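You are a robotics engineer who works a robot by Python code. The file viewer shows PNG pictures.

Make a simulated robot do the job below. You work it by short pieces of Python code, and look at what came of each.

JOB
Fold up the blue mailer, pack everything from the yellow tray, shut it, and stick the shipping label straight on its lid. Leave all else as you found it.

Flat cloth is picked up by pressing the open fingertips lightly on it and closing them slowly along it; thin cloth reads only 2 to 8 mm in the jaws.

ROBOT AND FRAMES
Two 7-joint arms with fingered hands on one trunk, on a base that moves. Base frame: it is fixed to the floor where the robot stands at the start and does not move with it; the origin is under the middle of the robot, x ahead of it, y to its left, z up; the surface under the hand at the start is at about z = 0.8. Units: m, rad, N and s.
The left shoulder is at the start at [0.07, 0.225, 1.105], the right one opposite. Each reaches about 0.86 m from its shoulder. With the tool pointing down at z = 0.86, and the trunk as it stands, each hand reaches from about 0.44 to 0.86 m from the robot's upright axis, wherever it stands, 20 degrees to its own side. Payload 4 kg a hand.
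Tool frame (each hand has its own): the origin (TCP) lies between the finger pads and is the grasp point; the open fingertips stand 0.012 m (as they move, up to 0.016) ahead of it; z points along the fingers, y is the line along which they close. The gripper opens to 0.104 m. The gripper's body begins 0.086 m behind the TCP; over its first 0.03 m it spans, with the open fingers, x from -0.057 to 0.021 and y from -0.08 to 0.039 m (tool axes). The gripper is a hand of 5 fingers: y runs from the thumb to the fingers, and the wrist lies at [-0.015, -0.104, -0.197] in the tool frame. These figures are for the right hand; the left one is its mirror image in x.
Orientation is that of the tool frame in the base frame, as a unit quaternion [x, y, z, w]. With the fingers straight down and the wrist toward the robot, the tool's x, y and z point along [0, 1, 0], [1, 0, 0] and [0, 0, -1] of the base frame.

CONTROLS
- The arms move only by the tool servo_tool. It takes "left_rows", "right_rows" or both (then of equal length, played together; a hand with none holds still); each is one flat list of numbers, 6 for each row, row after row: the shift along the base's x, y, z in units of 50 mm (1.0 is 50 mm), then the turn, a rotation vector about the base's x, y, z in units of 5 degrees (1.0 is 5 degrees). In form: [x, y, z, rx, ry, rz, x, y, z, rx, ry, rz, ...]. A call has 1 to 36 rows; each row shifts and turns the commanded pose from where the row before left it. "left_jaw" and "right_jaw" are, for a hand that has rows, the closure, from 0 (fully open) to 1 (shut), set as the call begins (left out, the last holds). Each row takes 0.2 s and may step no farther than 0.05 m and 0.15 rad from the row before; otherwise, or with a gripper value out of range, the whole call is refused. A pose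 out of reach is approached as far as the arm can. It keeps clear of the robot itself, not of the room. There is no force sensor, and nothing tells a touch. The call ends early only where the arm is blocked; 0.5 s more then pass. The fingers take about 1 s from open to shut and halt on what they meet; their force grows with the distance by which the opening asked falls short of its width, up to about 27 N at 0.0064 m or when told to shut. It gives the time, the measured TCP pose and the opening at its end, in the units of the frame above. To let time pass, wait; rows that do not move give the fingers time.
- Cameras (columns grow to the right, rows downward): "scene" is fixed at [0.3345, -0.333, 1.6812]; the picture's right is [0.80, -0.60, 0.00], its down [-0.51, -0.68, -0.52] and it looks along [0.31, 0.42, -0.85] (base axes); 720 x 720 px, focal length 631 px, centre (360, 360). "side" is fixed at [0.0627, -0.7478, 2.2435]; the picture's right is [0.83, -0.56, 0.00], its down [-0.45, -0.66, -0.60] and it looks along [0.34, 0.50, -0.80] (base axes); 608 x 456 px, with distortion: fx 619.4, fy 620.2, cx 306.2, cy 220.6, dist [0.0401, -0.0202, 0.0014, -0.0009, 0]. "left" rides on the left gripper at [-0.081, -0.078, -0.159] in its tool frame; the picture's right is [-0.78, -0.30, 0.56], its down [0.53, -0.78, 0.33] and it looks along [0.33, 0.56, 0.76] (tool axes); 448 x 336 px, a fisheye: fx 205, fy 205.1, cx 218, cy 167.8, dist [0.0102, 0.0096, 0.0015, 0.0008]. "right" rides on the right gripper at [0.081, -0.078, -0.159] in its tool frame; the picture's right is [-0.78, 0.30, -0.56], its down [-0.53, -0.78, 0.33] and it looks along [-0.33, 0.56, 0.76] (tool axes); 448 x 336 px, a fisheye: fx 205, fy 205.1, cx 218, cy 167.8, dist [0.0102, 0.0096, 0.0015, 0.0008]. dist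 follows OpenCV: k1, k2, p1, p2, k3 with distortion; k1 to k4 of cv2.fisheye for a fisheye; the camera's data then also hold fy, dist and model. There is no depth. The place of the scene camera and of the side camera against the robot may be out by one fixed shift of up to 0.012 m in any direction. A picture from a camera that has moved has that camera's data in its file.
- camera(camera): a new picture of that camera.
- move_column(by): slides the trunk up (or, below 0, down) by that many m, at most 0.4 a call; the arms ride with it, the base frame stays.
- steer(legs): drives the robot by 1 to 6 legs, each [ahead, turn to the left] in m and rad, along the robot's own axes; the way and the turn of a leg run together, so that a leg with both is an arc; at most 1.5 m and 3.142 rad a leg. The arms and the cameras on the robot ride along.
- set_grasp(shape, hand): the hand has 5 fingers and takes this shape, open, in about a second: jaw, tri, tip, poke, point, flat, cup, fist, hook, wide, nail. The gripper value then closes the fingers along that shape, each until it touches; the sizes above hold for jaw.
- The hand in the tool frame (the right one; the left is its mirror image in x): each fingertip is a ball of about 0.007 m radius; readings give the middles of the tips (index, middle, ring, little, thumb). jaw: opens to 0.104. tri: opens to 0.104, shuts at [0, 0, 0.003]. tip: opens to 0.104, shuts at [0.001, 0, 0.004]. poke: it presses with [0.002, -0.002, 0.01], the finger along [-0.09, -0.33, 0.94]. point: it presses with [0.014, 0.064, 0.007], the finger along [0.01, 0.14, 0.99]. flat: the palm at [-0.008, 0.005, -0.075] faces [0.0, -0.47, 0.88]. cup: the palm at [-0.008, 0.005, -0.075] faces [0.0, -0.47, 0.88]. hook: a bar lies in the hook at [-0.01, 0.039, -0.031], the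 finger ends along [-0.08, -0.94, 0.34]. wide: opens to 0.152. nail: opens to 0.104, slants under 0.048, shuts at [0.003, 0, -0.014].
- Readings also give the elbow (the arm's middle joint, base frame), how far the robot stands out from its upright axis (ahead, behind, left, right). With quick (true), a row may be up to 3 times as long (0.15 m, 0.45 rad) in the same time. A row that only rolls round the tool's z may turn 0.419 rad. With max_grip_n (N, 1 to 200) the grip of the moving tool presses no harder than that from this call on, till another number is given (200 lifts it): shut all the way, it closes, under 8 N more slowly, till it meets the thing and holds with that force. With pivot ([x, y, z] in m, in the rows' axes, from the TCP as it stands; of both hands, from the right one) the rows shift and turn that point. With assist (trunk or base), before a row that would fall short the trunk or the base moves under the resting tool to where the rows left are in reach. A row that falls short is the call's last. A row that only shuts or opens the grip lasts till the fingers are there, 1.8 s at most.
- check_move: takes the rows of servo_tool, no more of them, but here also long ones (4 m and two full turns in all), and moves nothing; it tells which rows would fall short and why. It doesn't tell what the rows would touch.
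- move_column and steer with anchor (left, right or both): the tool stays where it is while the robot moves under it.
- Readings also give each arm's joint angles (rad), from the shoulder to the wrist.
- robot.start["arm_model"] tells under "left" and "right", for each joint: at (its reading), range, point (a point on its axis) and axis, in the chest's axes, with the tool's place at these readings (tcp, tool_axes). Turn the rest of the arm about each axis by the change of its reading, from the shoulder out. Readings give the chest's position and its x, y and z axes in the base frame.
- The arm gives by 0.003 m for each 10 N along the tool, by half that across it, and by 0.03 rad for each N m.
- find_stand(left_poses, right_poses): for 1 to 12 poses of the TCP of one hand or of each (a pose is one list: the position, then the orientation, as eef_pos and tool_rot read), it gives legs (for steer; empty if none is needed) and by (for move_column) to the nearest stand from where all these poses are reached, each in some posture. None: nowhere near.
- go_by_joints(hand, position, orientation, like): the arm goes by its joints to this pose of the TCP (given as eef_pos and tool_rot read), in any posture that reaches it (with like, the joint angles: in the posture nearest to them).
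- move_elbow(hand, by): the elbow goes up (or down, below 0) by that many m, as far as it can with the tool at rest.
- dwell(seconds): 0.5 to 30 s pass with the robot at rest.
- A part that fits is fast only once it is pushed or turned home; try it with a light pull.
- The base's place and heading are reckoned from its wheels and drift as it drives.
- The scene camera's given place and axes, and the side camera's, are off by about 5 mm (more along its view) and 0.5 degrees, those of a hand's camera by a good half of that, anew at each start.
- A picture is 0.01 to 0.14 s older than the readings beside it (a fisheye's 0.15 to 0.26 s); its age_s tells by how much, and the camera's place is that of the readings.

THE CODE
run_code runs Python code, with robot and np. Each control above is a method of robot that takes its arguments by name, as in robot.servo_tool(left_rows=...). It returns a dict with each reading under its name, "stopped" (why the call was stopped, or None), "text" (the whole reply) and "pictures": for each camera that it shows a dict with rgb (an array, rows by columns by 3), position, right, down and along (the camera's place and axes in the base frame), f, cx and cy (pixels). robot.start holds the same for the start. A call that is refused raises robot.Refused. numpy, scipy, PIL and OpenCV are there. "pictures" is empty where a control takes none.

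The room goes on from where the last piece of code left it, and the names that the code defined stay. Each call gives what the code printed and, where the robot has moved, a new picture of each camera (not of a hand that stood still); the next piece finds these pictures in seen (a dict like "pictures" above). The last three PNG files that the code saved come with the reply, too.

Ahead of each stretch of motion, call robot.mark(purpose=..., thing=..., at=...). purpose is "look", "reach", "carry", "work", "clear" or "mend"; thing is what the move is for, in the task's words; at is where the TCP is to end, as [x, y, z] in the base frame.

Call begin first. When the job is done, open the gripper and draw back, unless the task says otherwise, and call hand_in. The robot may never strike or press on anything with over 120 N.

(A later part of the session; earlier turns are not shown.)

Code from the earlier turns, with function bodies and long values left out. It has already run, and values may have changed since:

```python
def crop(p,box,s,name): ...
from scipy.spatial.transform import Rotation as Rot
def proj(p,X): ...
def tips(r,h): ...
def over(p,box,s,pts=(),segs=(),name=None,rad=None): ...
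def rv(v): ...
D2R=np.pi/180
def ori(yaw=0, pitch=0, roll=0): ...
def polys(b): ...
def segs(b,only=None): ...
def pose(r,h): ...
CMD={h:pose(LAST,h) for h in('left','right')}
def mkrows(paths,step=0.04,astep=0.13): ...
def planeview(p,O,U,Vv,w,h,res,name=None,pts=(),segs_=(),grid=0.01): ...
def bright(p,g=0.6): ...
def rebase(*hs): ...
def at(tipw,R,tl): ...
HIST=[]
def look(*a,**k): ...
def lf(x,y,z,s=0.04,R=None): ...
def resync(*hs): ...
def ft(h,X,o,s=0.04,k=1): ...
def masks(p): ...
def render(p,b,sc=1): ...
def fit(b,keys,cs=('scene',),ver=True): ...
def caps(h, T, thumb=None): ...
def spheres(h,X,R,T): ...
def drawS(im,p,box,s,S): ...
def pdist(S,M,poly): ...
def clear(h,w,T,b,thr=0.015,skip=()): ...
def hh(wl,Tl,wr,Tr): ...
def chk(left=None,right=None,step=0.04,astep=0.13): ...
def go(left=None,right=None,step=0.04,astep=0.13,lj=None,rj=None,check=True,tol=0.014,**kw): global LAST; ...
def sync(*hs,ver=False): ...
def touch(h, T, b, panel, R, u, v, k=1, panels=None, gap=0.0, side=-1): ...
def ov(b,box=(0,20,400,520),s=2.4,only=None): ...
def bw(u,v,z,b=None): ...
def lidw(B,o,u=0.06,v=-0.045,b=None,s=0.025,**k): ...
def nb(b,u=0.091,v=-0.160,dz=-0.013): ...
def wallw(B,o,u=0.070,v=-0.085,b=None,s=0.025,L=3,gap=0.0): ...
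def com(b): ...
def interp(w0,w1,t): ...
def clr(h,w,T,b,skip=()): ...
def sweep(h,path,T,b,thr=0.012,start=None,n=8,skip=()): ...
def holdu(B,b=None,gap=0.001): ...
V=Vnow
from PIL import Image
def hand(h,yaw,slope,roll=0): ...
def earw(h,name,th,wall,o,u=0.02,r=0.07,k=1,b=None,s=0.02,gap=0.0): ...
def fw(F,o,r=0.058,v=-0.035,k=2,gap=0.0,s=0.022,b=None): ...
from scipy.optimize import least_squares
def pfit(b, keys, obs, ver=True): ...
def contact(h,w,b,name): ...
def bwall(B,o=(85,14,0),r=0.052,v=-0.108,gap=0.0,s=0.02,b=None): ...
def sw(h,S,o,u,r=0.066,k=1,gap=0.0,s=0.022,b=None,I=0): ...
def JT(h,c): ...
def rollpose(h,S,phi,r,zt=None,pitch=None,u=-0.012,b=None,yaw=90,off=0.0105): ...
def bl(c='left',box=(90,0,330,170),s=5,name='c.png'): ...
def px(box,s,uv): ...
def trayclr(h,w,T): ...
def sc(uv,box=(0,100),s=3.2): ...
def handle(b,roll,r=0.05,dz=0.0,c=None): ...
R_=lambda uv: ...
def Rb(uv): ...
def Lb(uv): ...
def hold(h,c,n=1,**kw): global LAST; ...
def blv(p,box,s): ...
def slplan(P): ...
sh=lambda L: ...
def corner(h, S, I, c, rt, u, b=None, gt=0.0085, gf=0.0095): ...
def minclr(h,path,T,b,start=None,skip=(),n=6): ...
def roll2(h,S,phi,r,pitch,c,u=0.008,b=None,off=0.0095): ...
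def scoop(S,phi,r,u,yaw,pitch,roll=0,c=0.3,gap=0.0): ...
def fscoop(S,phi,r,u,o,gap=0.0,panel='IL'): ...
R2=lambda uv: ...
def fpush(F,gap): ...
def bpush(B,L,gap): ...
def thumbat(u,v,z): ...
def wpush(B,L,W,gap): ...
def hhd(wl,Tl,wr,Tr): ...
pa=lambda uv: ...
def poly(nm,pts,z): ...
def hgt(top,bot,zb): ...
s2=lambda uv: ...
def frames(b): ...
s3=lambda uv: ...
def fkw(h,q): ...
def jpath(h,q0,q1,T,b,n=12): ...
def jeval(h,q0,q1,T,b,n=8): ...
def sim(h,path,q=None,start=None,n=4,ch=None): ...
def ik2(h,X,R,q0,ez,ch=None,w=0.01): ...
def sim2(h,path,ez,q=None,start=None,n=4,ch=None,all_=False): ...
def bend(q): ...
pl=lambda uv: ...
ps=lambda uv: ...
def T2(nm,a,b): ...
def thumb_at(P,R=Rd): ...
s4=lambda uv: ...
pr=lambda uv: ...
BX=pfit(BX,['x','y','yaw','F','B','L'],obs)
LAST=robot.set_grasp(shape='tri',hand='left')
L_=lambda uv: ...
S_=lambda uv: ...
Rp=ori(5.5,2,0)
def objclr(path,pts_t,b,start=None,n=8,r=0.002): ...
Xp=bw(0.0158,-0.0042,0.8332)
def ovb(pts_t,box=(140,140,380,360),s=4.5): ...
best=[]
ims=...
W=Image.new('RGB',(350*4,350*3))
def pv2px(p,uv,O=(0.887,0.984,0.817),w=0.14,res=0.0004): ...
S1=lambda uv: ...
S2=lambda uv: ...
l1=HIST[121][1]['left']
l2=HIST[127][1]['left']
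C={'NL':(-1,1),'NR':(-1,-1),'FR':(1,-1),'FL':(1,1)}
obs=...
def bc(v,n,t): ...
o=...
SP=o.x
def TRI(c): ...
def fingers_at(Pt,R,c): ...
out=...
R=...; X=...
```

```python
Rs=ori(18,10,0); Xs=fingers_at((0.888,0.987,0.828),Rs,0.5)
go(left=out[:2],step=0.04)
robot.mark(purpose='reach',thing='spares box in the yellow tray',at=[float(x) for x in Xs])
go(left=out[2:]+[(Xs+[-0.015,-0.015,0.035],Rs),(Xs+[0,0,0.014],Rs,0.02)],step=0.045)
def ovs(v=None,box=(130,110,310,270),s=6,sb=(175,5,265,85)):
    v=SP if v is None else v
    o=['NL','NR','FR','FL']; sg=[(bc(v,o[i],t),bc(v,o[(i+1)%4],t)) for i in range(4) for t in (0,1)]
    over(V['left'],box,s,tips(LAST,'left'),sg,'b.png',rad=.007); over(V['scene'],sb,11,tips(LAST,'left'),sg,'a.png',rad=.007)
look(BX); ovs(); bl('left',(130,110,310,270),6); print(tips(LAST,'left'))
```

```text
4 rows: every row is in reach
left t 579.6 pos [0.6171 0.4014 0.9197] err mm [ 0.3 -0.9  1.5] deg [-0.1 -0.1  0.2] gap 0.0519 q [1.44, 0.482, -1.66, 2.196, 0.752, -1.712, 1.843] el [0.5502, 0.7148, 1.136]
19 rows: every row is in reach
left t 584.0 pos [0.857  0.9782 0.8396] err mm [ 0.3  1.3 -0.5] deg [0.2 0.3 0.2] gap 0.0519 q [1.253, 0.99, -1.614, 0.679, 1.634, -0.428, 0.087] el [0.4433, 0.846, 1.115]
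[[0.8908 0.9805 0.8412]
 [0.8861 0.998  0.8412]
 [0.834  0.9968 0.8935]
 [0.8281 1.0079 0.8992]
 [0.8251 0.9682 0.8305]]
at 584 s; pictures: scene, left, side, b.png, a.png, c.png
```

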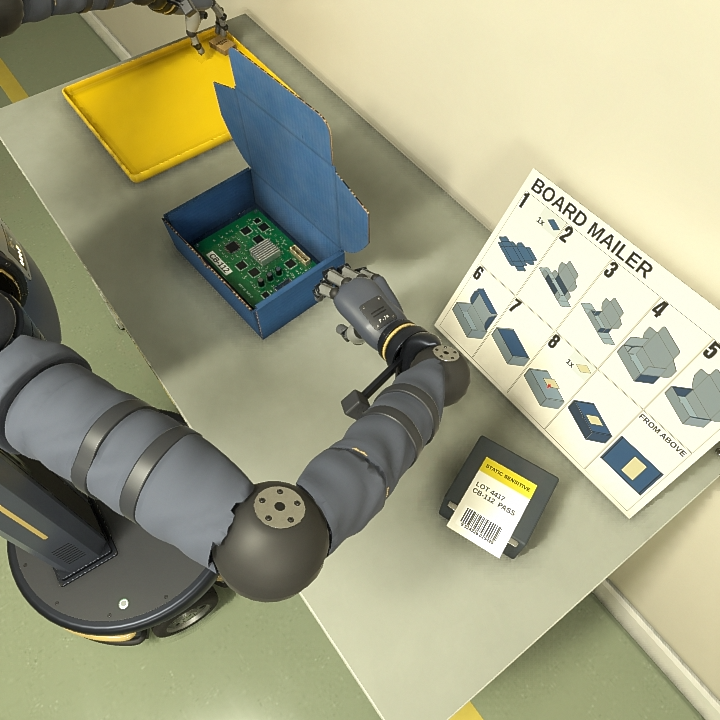

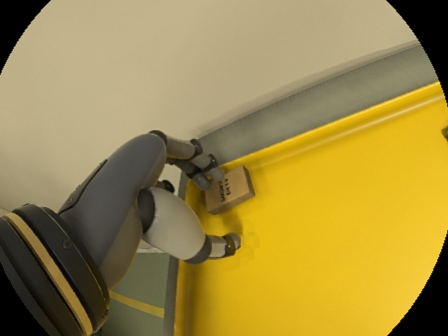

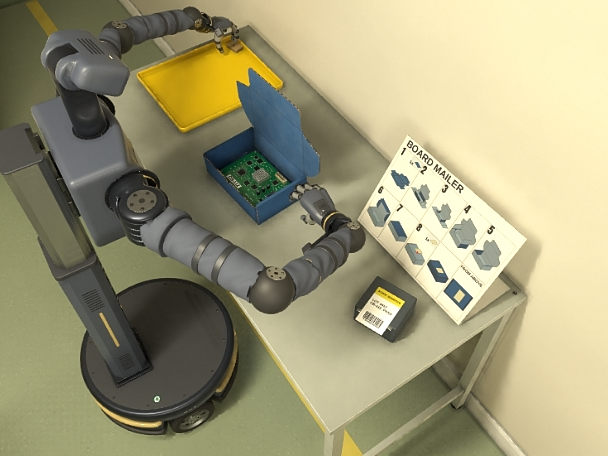

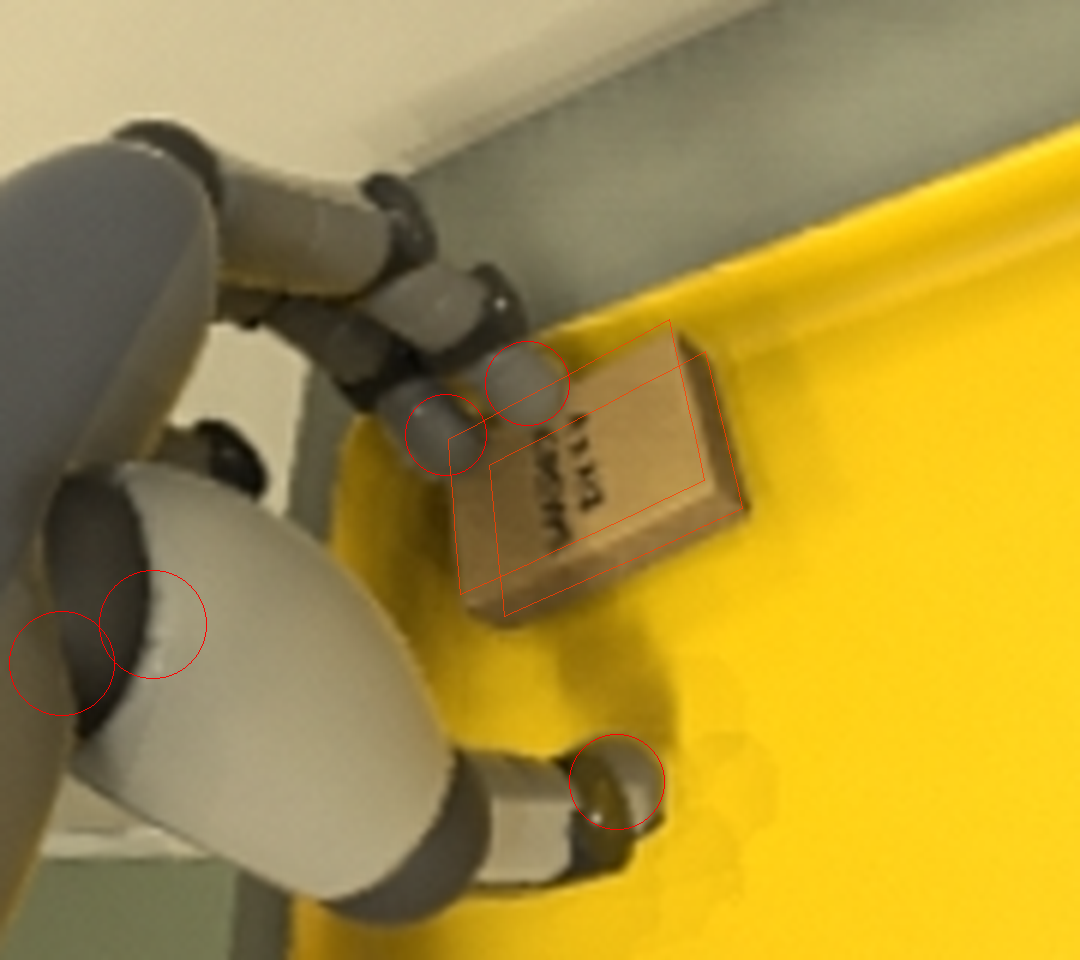

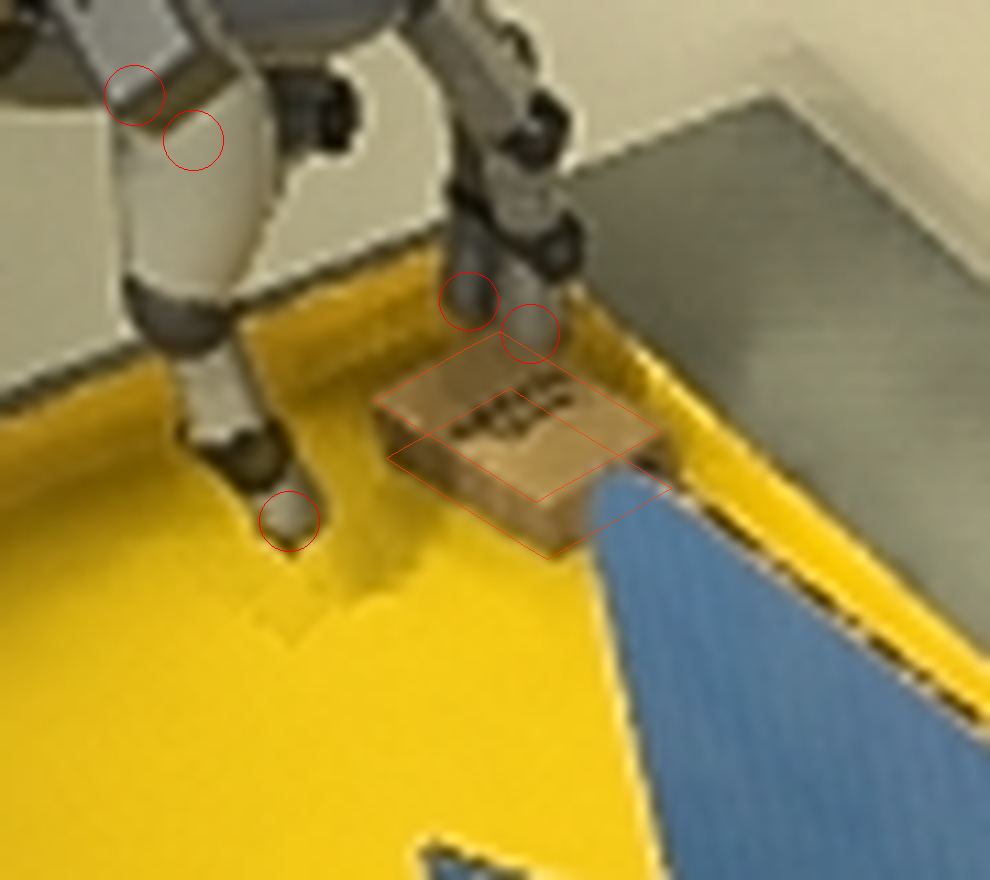

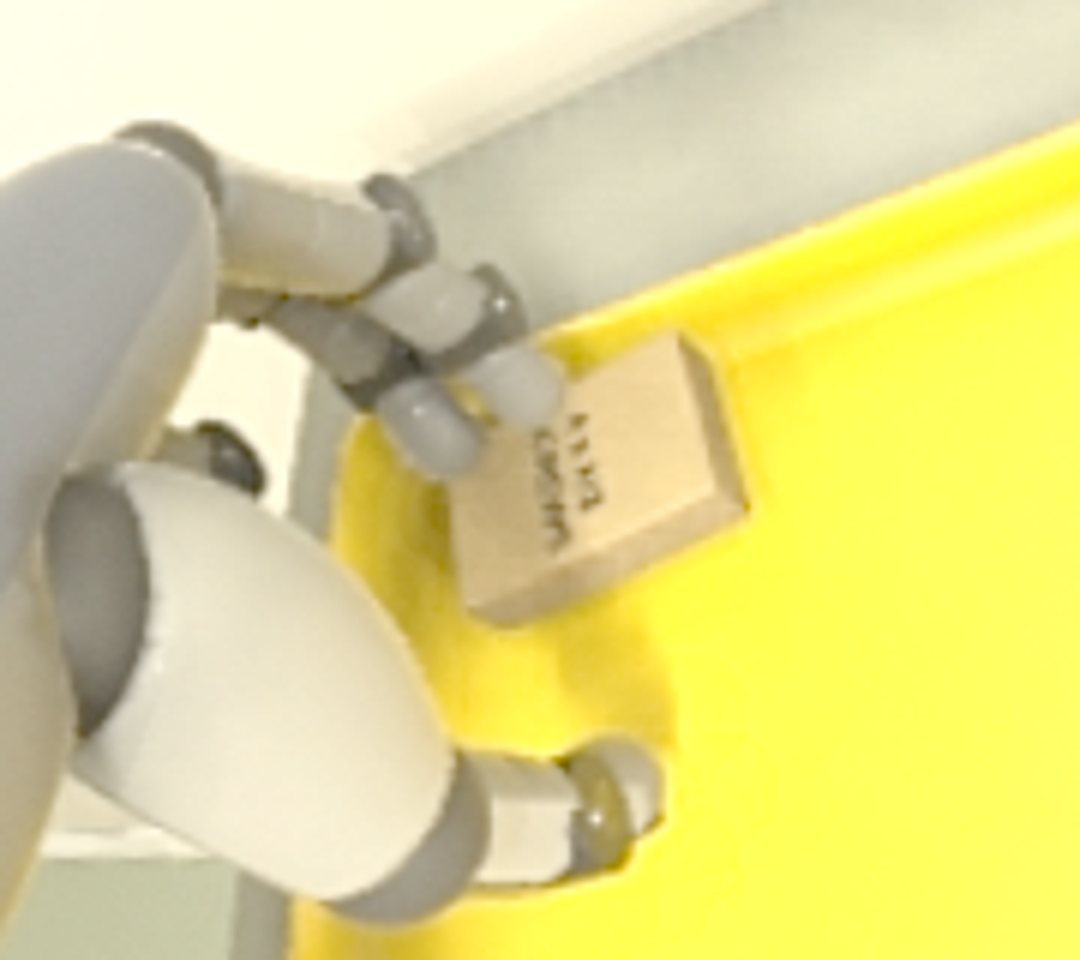

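```python
Rs=ori(17,7.5,0); X0=fingers_at((0.8885,0.9855,0.8238),Rs,0.5)
robot.mark(purpose='work',thing='slide the spares box away from the tray wall',at=[float(x) for x in X0+[-0.038,-0.016,0]])
go(left=[(X0+[0,0,0.005],Rs,0.008),(X0,Rs,0.005),(X0+[-0.038,-0.016,0],ori(14,7.5,0),0.009)])
look(BX); ovs(); bl('left',(130,110,310,270),6); print(tips(LAST,'left'))
```

```text
8 rows: every row is in reach
left t 586.0 pos [0.8192 0.9608 0.8238] err mm [0.2 0.9 0.4] deg [ 0.2 -0.2  0.3] gap 0.0525 q [1.276, 1.121, -1.726, 0.923, 1.578, -0.384, 0.194] el [0.4116, 0.8738, 1.1223]
[[0.8535 0.9616 0.8244]
 [0.8496 0.9786 0.8242]
 [0.7994 0.9815 0.8782]
 [0.7945 0.993  0.8839]
 [0.7864 0.9529 0.8159]]
at 586 s; pictures: scene, left, side, b.png, a.png, c.png
```

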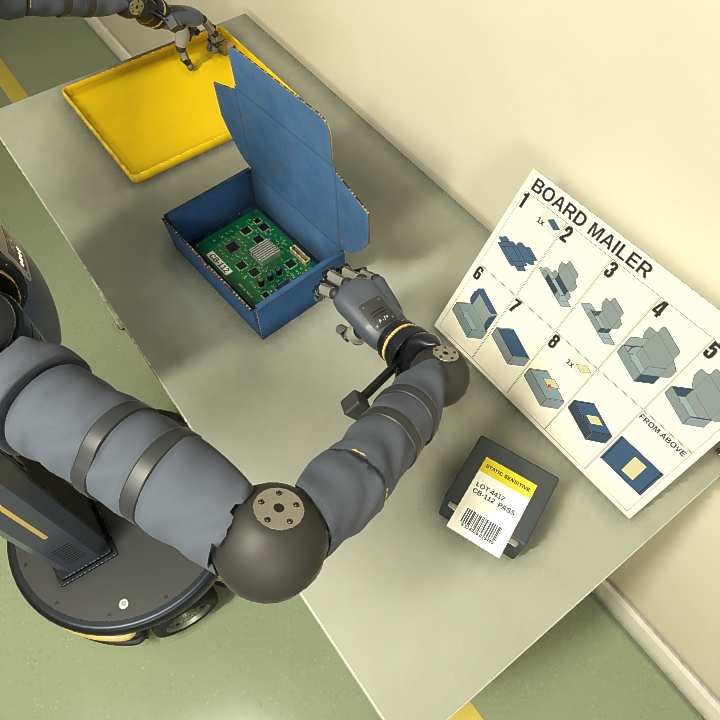

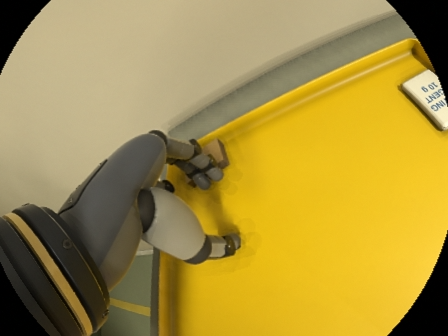

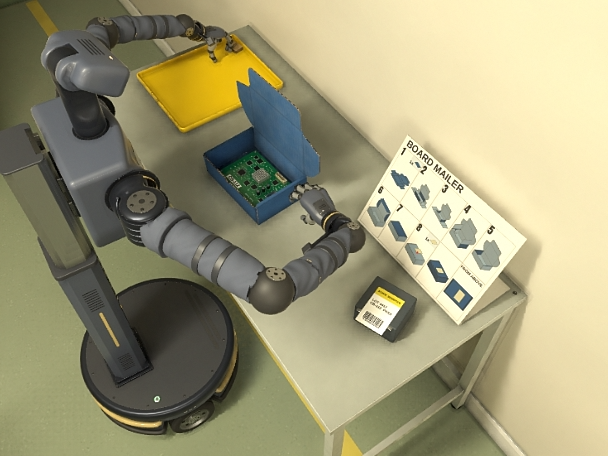

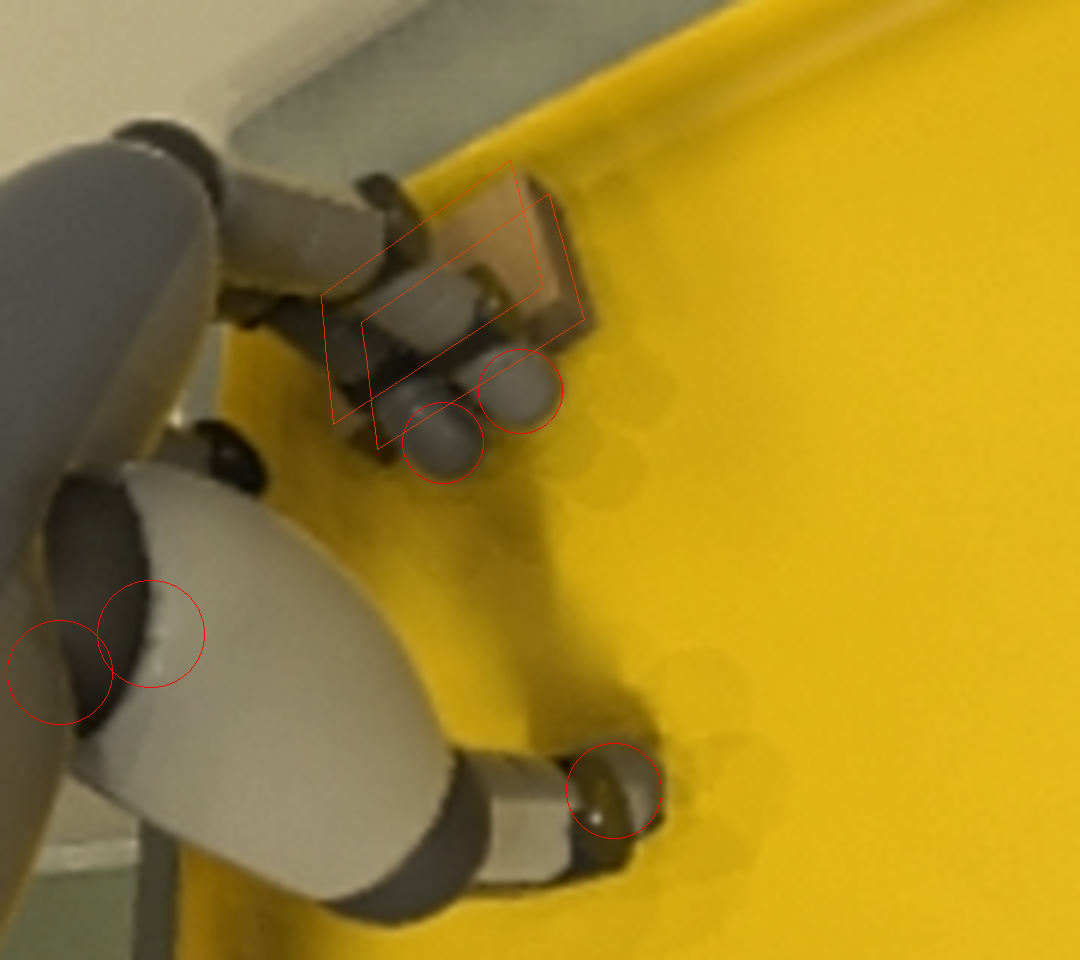

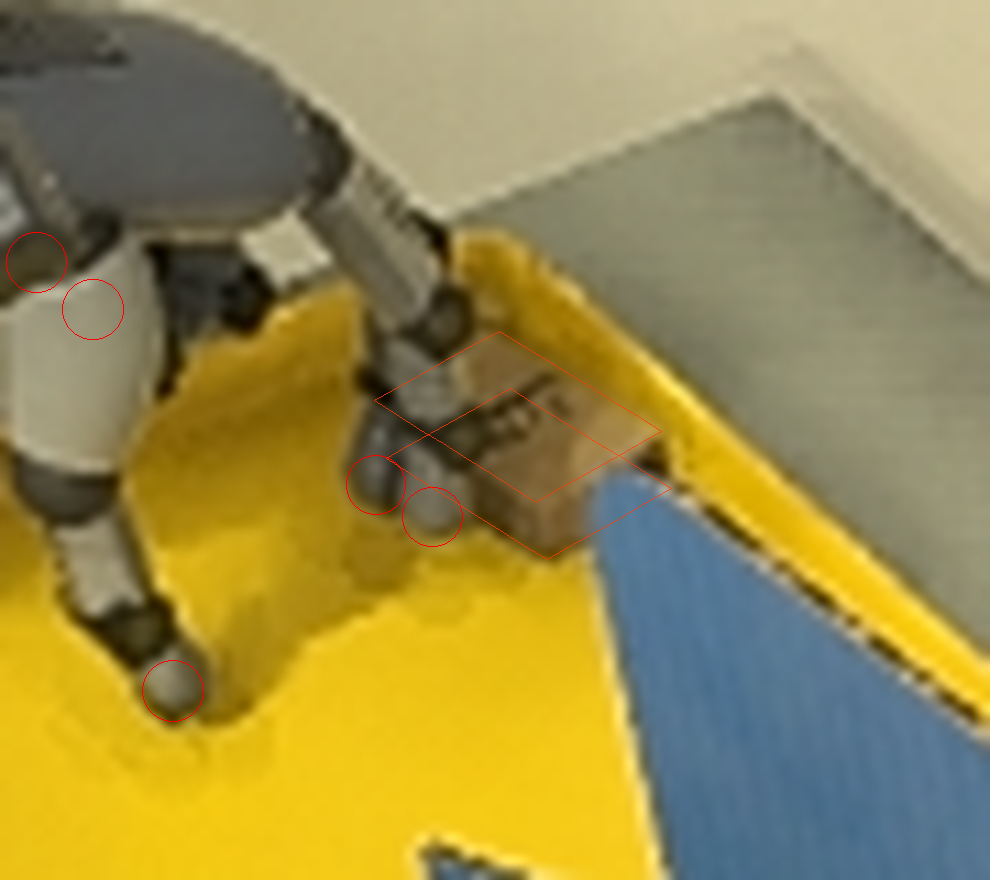

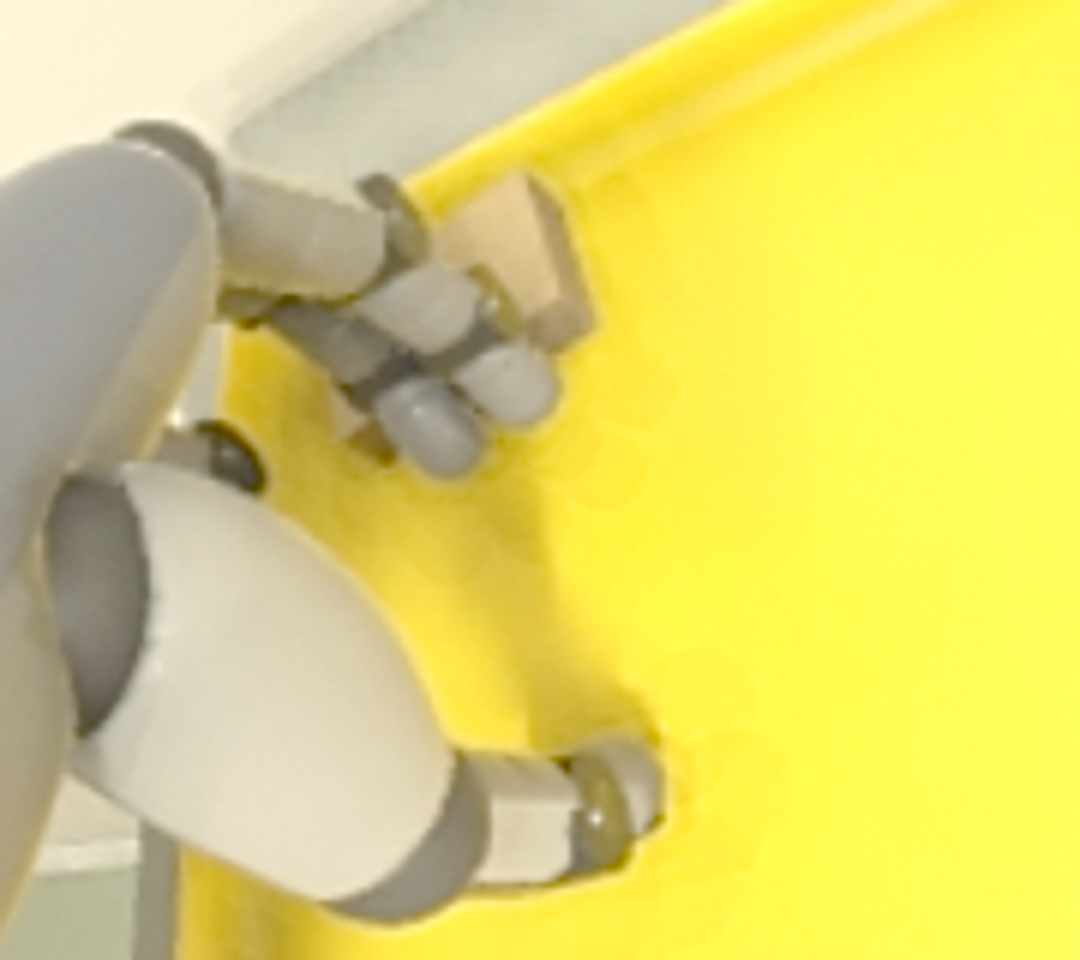

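```python
l3=HIST[-2][1]['left']; l4=HIST[-1][1]['left']; Lc=lambda uv:px((130,110,310,270),6,uv)
o3=[(l3,'FR',1,Lc((678,333))),(l3,'NR',1,Lc((712,490))),(l3,'NR',0,Lc((750,510))),(l3,'FR',0,Lc((712,360))),(l3,'NL',1,Lc((465,607))),(l3,'NL',0,Lc((505,628)))]
o4=[(l4,'FR',1,Lc((523,170))),(l4,'NR',0,Lc((595,328))),(l4,'FR',0,Lc((557,197))),(l4,'NL',0,Lc((385,463))),(l4,'NL',1,Lc((340,437)))]
for name,ob in [('all',obs+o3+o4),('hand only',obs[11:]+o3+o4),('scene+close',obs[:6]+o3+o4)]:
    o=least_squares(lambda v:np.concatenate([proj(p,bc(v,n,t))-np.array(uv) for p,n,t,uv in ob]),SP,x_scale=[.01,.01,5,.01,.01,.01,.01]); print(name,np.round(o.x,4),np.round(np.sqrt((o.fun**2).mean()),2))
# check of the scene camera against the fingertips in this corner
for nm,uv_s,k in [('thumb',(172,690),4),('index',(436,518),0)]:
    print(nm,proj(V['scene'],tips(LAST,'left')[k]),px((175,5,265,85),11,uv_s))
crop(V['scene'],(175,20,245,80),15,'a.png'); crop(V['side'],(195,20,255,70),18,'b.png')
```

```text
all [ 0.8851  0.9857 11.3465  0.034   0.0523  0.8215  0.8088] 0.67
hand only [ 0.8838  0.9848 11.435   0.0337  0.052   0.8224  0.81  ] 0.62
scene+close [ 0.8862  0.9872 11.4252  0.0342  0.0534  0.8194  0.8068] 0.59
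thumb [190.2266  67.32  ] (190.13636363636363, 67.22727272727272)
index [213.8421  51.5037] (214.13636363636363, 51.59090909090909)
at 586 s; pictures: a.png, b.png
```

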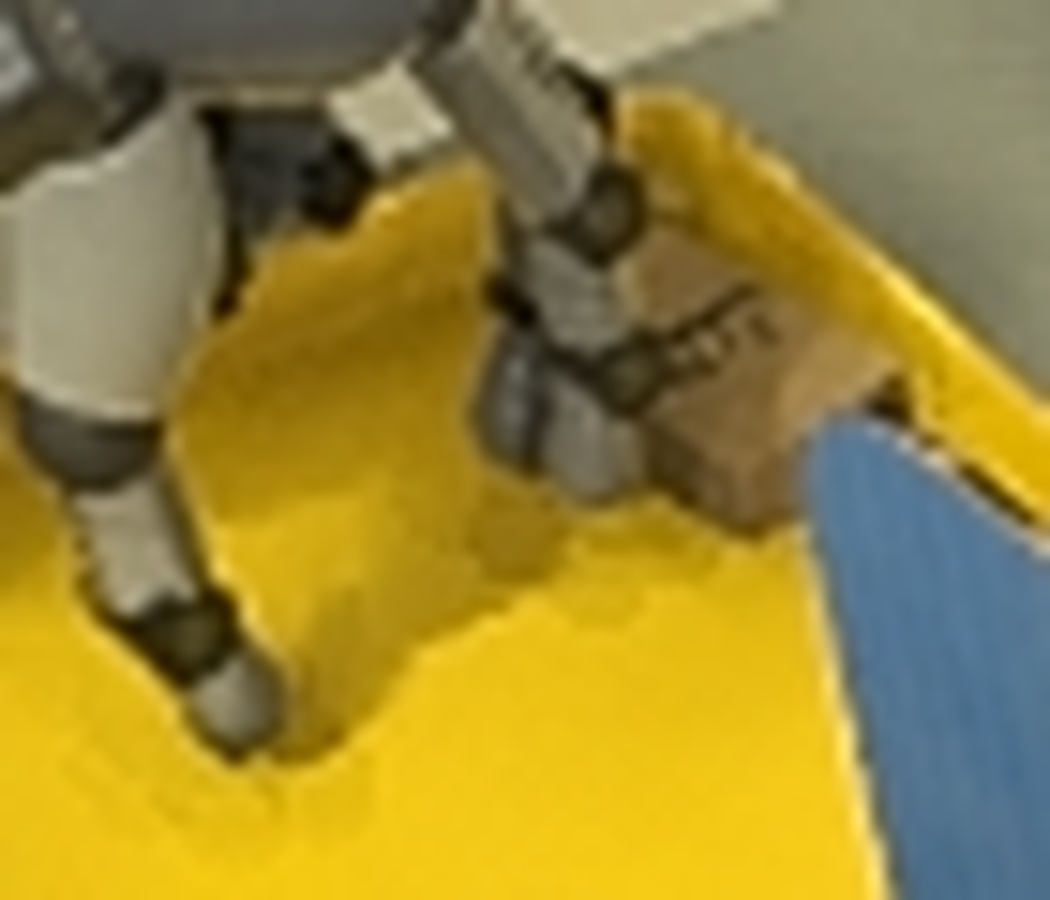

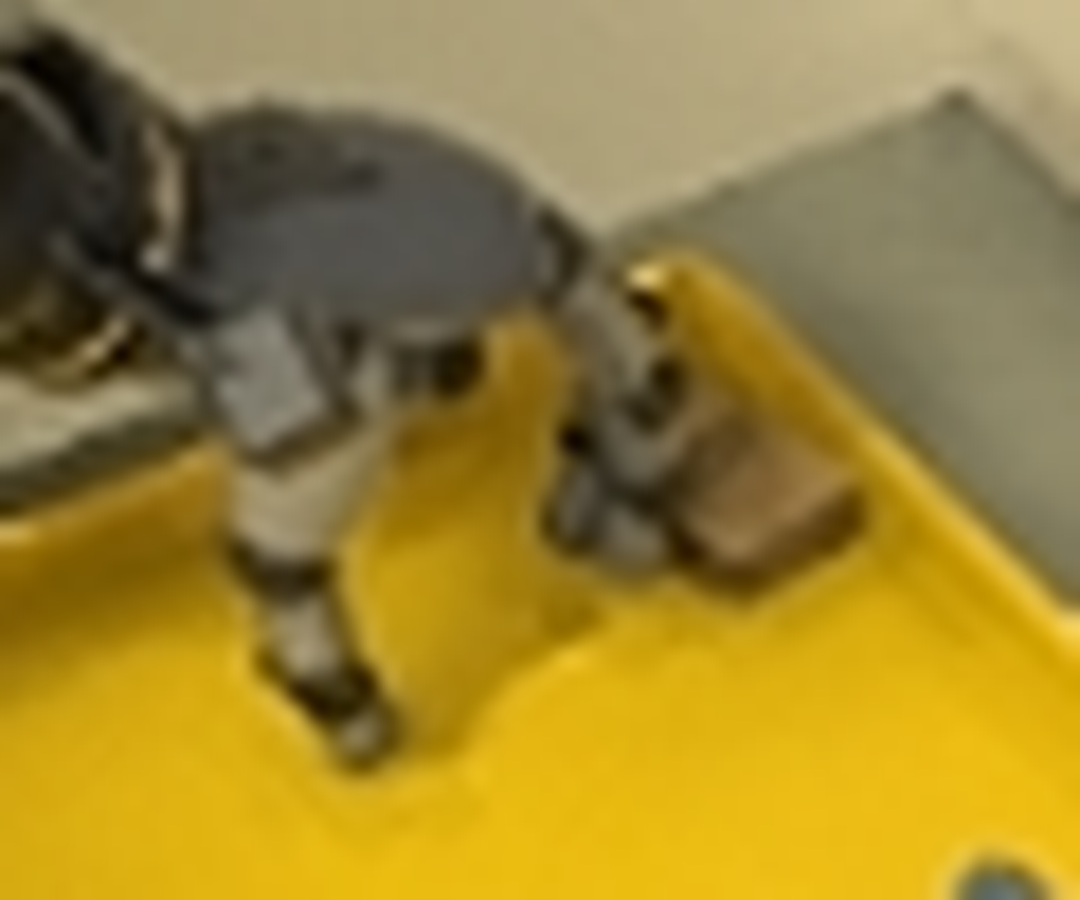

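```python
Rs=ori(16,4,0); X0=fingers_at((0.891,0.986,0.8200),Rs,0.5)
robot.mark(purpose='mend',thing='slide the spares box away from the tray wall',at=[float(x) for x in X0])
go(left=[(CMD['left'][0]+[0.01,0.004,0.008],ori(15,6,0),0.02),(X0+[0,0,0.011],Rs,0.02),(X0+[0,0,0.004],Rs,0.007),(X0,Rs,0.004)])
print(LAST['left_fingertips']); print(tips(LAST,'left'))
look(BX); ovs(); bl('left',(130,110,310,270),6)
```

```text
5 rows: every row is in reach
left t 587.5 pos [0.8609 0.9748 0.8254] err mm [ 1.5 -2.2  3.8] deg [ 0.2 -0.6  0. ] gap 0.0525 q [1.229, 0.819, -1.503, 0.337, 1.88, -0.585, -0.307] el [0.4817, 0.8096, 1.0987]
[[-0.0084, 0.033, 0.0042], [0.0084, 0.0318, 0.0028], [0.0251, -0.0067, -0.0557], [0.0375, -0.0078, -0.0616], [0.0004, -0.0345, 0.0033]]
[[0.8952 0.9759 0.8239]
 [0.8893 0.9917 0.8252]
 [0.8433 0.9958 0.8804]
 [0.8383 1.0073 0.8862]
 [0.828  0.9658 0.8194]]
at 587 s; pictures: scene, left, side, b.png, a.png, c.png
```

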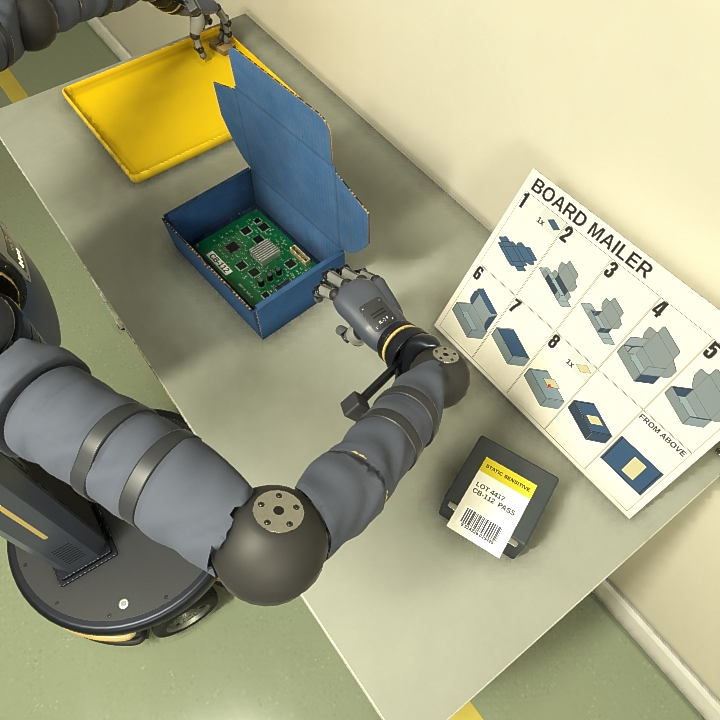

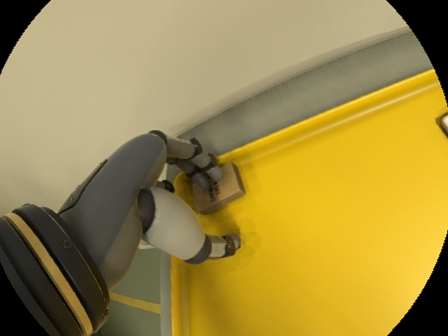

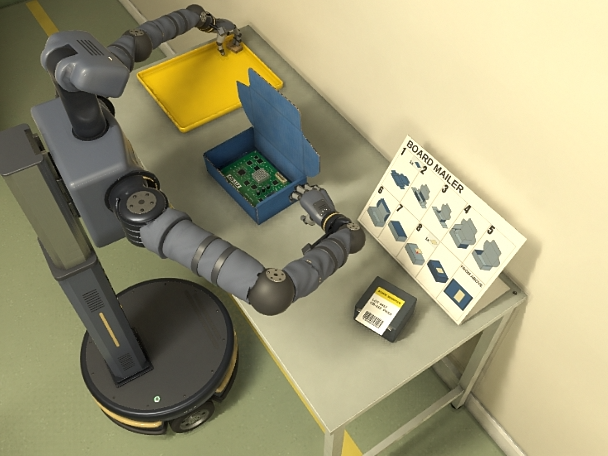

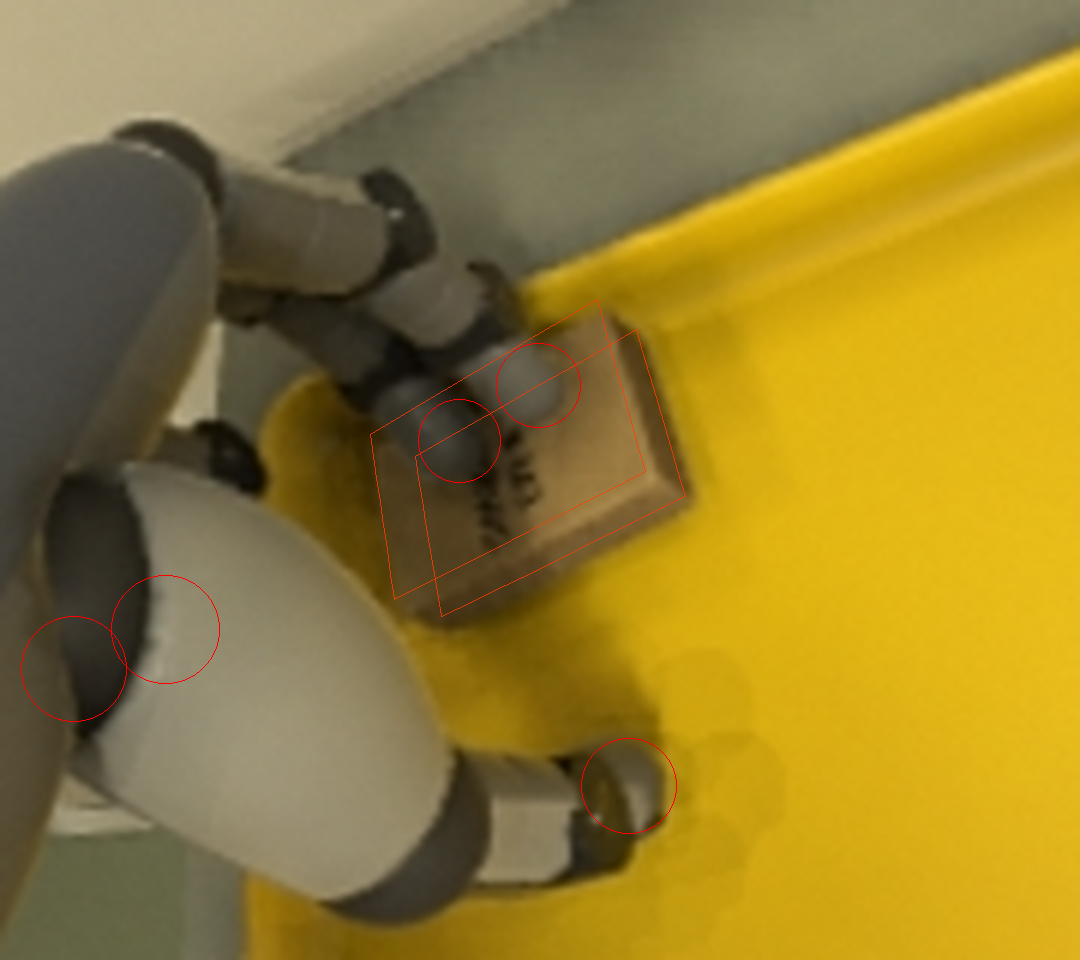

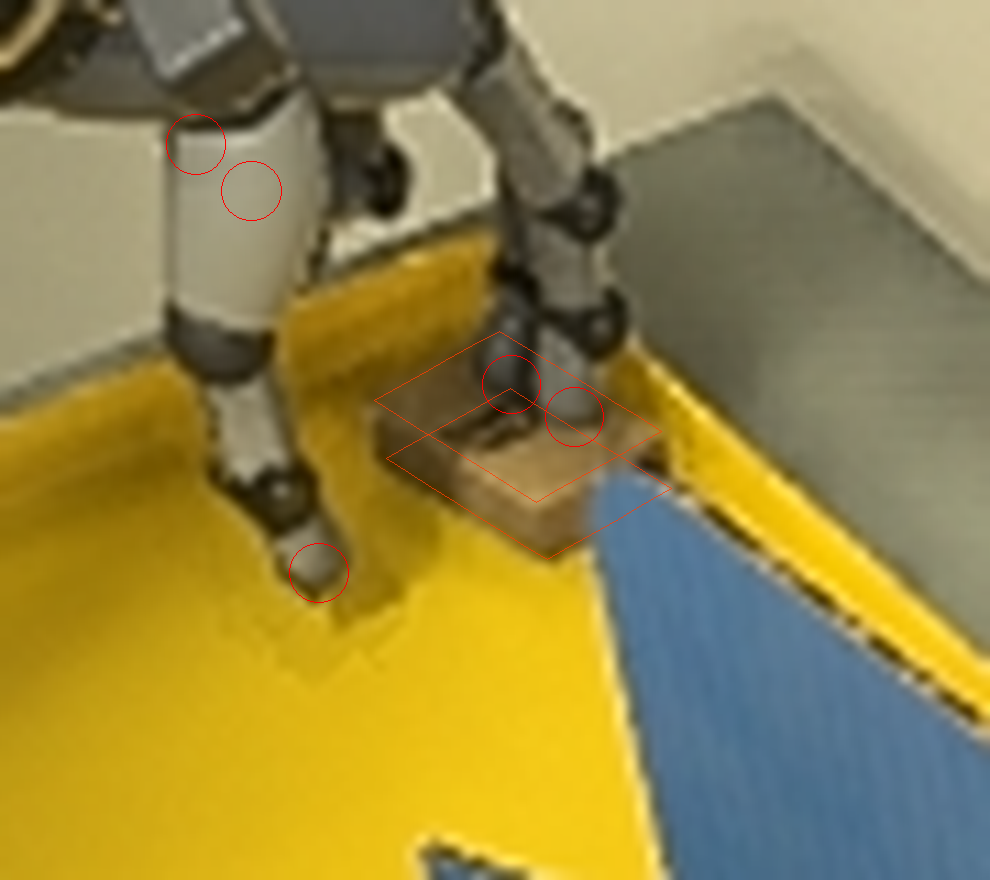

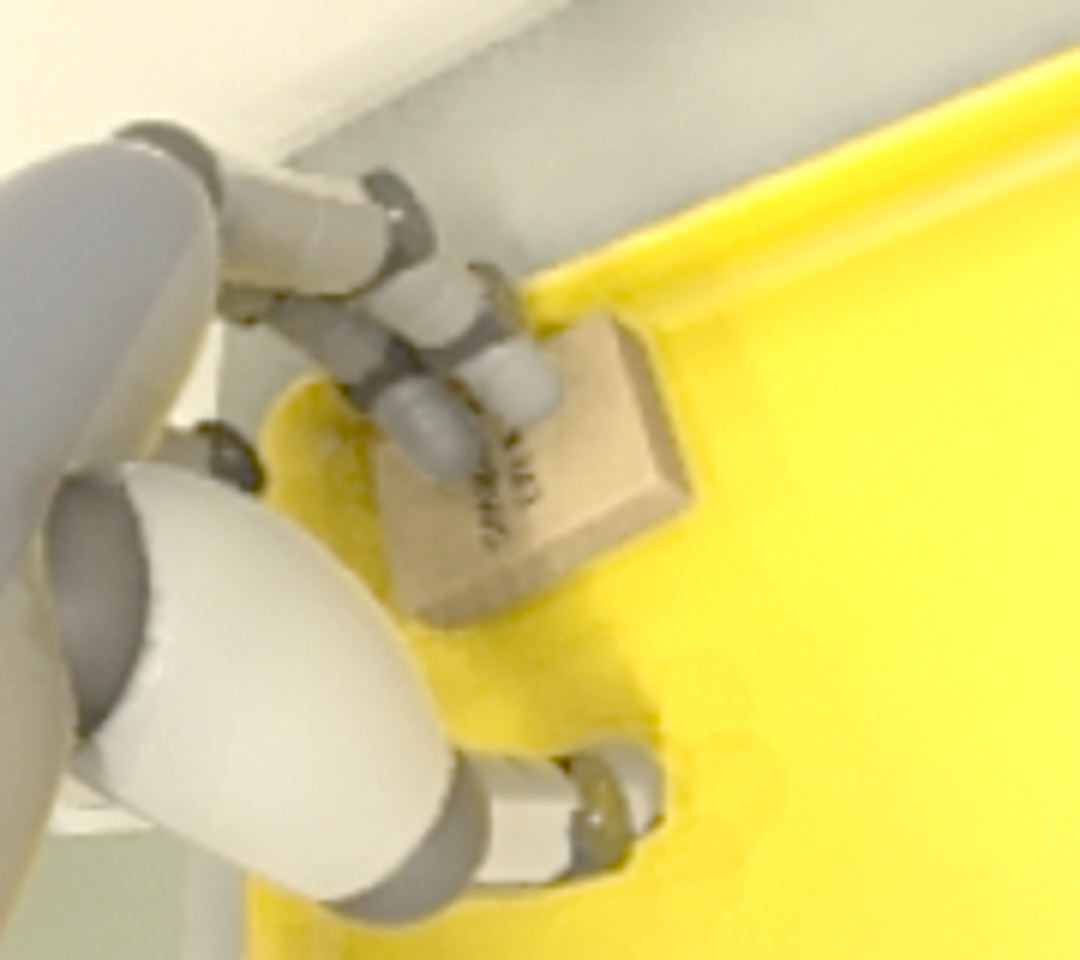

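```python
def camT(p): return np.array(p['position']),np.c_[p['right'],p['down'],p['along']]
r0=robot.start; OFF={}
for h in('left','right'):
    X,R=pose(r0,h); c,M=camT(r0['pictures'][h]); OFF[h]=(R.T@(c-X),R.T@M); print(h,OFF[h][0])
def now(h,p=None):
    p=p or robot.camera(camera=h)['pictures'][h]; c,M=camT(p); R=M@OFF[h][1].T; return c-R@OFF[h][0],R
X,R=now('left'); print(X,CMD['left'][0],np.round(Rot.from_matrix(R@CMD['left'][1].T).as_rotvec()/D2R,2)); print(X+np.array(LAST['left_fingertips'])@R.T)
print(now('right')[0],CMD['right'][0]); print(LAST['text'])
```

```text
left [-0.0807 -0.0776 -0.1578]
right [ 0.0816 -0.0792 -0.1576]
[0.8609 0.9755 0.8263] [0.8594 0.977  0.8216] [ 0.24 -0.43  0.18]
[[0.8951 0.9767 0.8247]
 [0.8892 0.9924 0.826 ]
 [0.8433 0.9964 0.8814]
 [0.8384 1.0079 0.8872]
 [0.828  0.9663 0.8203]]
[0.6083 0.1283 0.9524] [0.61 0.13 0.95]
time_s: 587.5
left_eef_pos: [0.8609, 0.9748, 0.8254]
left_tool_rot: [0.601, 0.798, 0.032, 0.024]
left_finger_gap: 0.0525
left_shape: tri
left_fingertips: [[-0.0084, 0.033, 0.0042], [0.0084, 0.0318, 0.0028], [0.0251, -0.0067, -0.0557], [0.0375, -0.0078, -0.0616], [0.0004, -0.0345, 0.0033]]
left_joint angles: [1.229, 0.819, -1.503, 0.337, 1.88, -0.585, -0.307]
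left_elbow: [0.4817, 0.8096, 1.0987]
right_eef_pos: [0.6088, 0.129, 0.9501]
right_tool_rot: [0.001, 0.944, 0.331, 0.001]
right_finger_gap: 0.0406
right_shape: jaw
right_fingertips: [[0.0057, 0.0282, 0.004], [-0.0113, 0.0281, 0.0042], [-0.0274, 0.0276, -0.0003], [-0.0417, 0.0303, -0.0126], [0.0001, -0.0291, 0.0037]]
right_joint angles: [1.557, 1.176, -1.981, 1.597, -0.106, 1.127, 1.216]
right_elbow: [0.3541, -0.1628, 1.164]
left joints allow a turn about the tool's z of: [0.0, 0.0]
trunk travel left (down, up): [-0.67, 0.27]
robot x, y, heading: [0.1647, 0.3749, -0.045]
stands out: [0.726, 0.27, 0.701, 0.593]
chest position: [0.1632, 0.3687, 1.1763]
chest axes: [[0.9989, -0.0476, 0.0011], [0.0476, 0.9989, 0.0016], [-0.0012, -0.0015, 1.0]]
at 587 s; pictures: none, as the robot has not moved
```

```python
robot.mark(purpose='work',thing='slide the spares box away from the tray wall',at=[float(x) for x in X0+[-0.036,-0.014,0]])
go(left=[(X0+[-0.004,-0.001,0.0012],Rs,0.005),(X0+[-0.036,-0.014,0.0012],ori(14,4,0),0.008)])
look(BX); ovs(); bl('left',(130,110,310,270),6); print(tips(LAST,'left'))
```

```text
6 rows: every row is in reach
left t 589.2 pos [0.8252 0.963  0.8257] err mm [1.8 0.  2.9] deg [ 0.6 -0.8  0.2] gap 0.0517 q [1.253, 1.068, -1.641, 0.817, 1.66, -0.482, 0.054] el [0.4276, 0.8645, 1.1186]
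[[0.8595 0.963  0.8243]
 [0.8539 0.9796 0.825 ]
 [0.808  0.9842 0.8808]
 [0.8034 0.9958 0.8866]
 [0.792  0.9551 0.8194]]
at 589 s; pictures: scene, left, side, b.png, a.png, c.png
```

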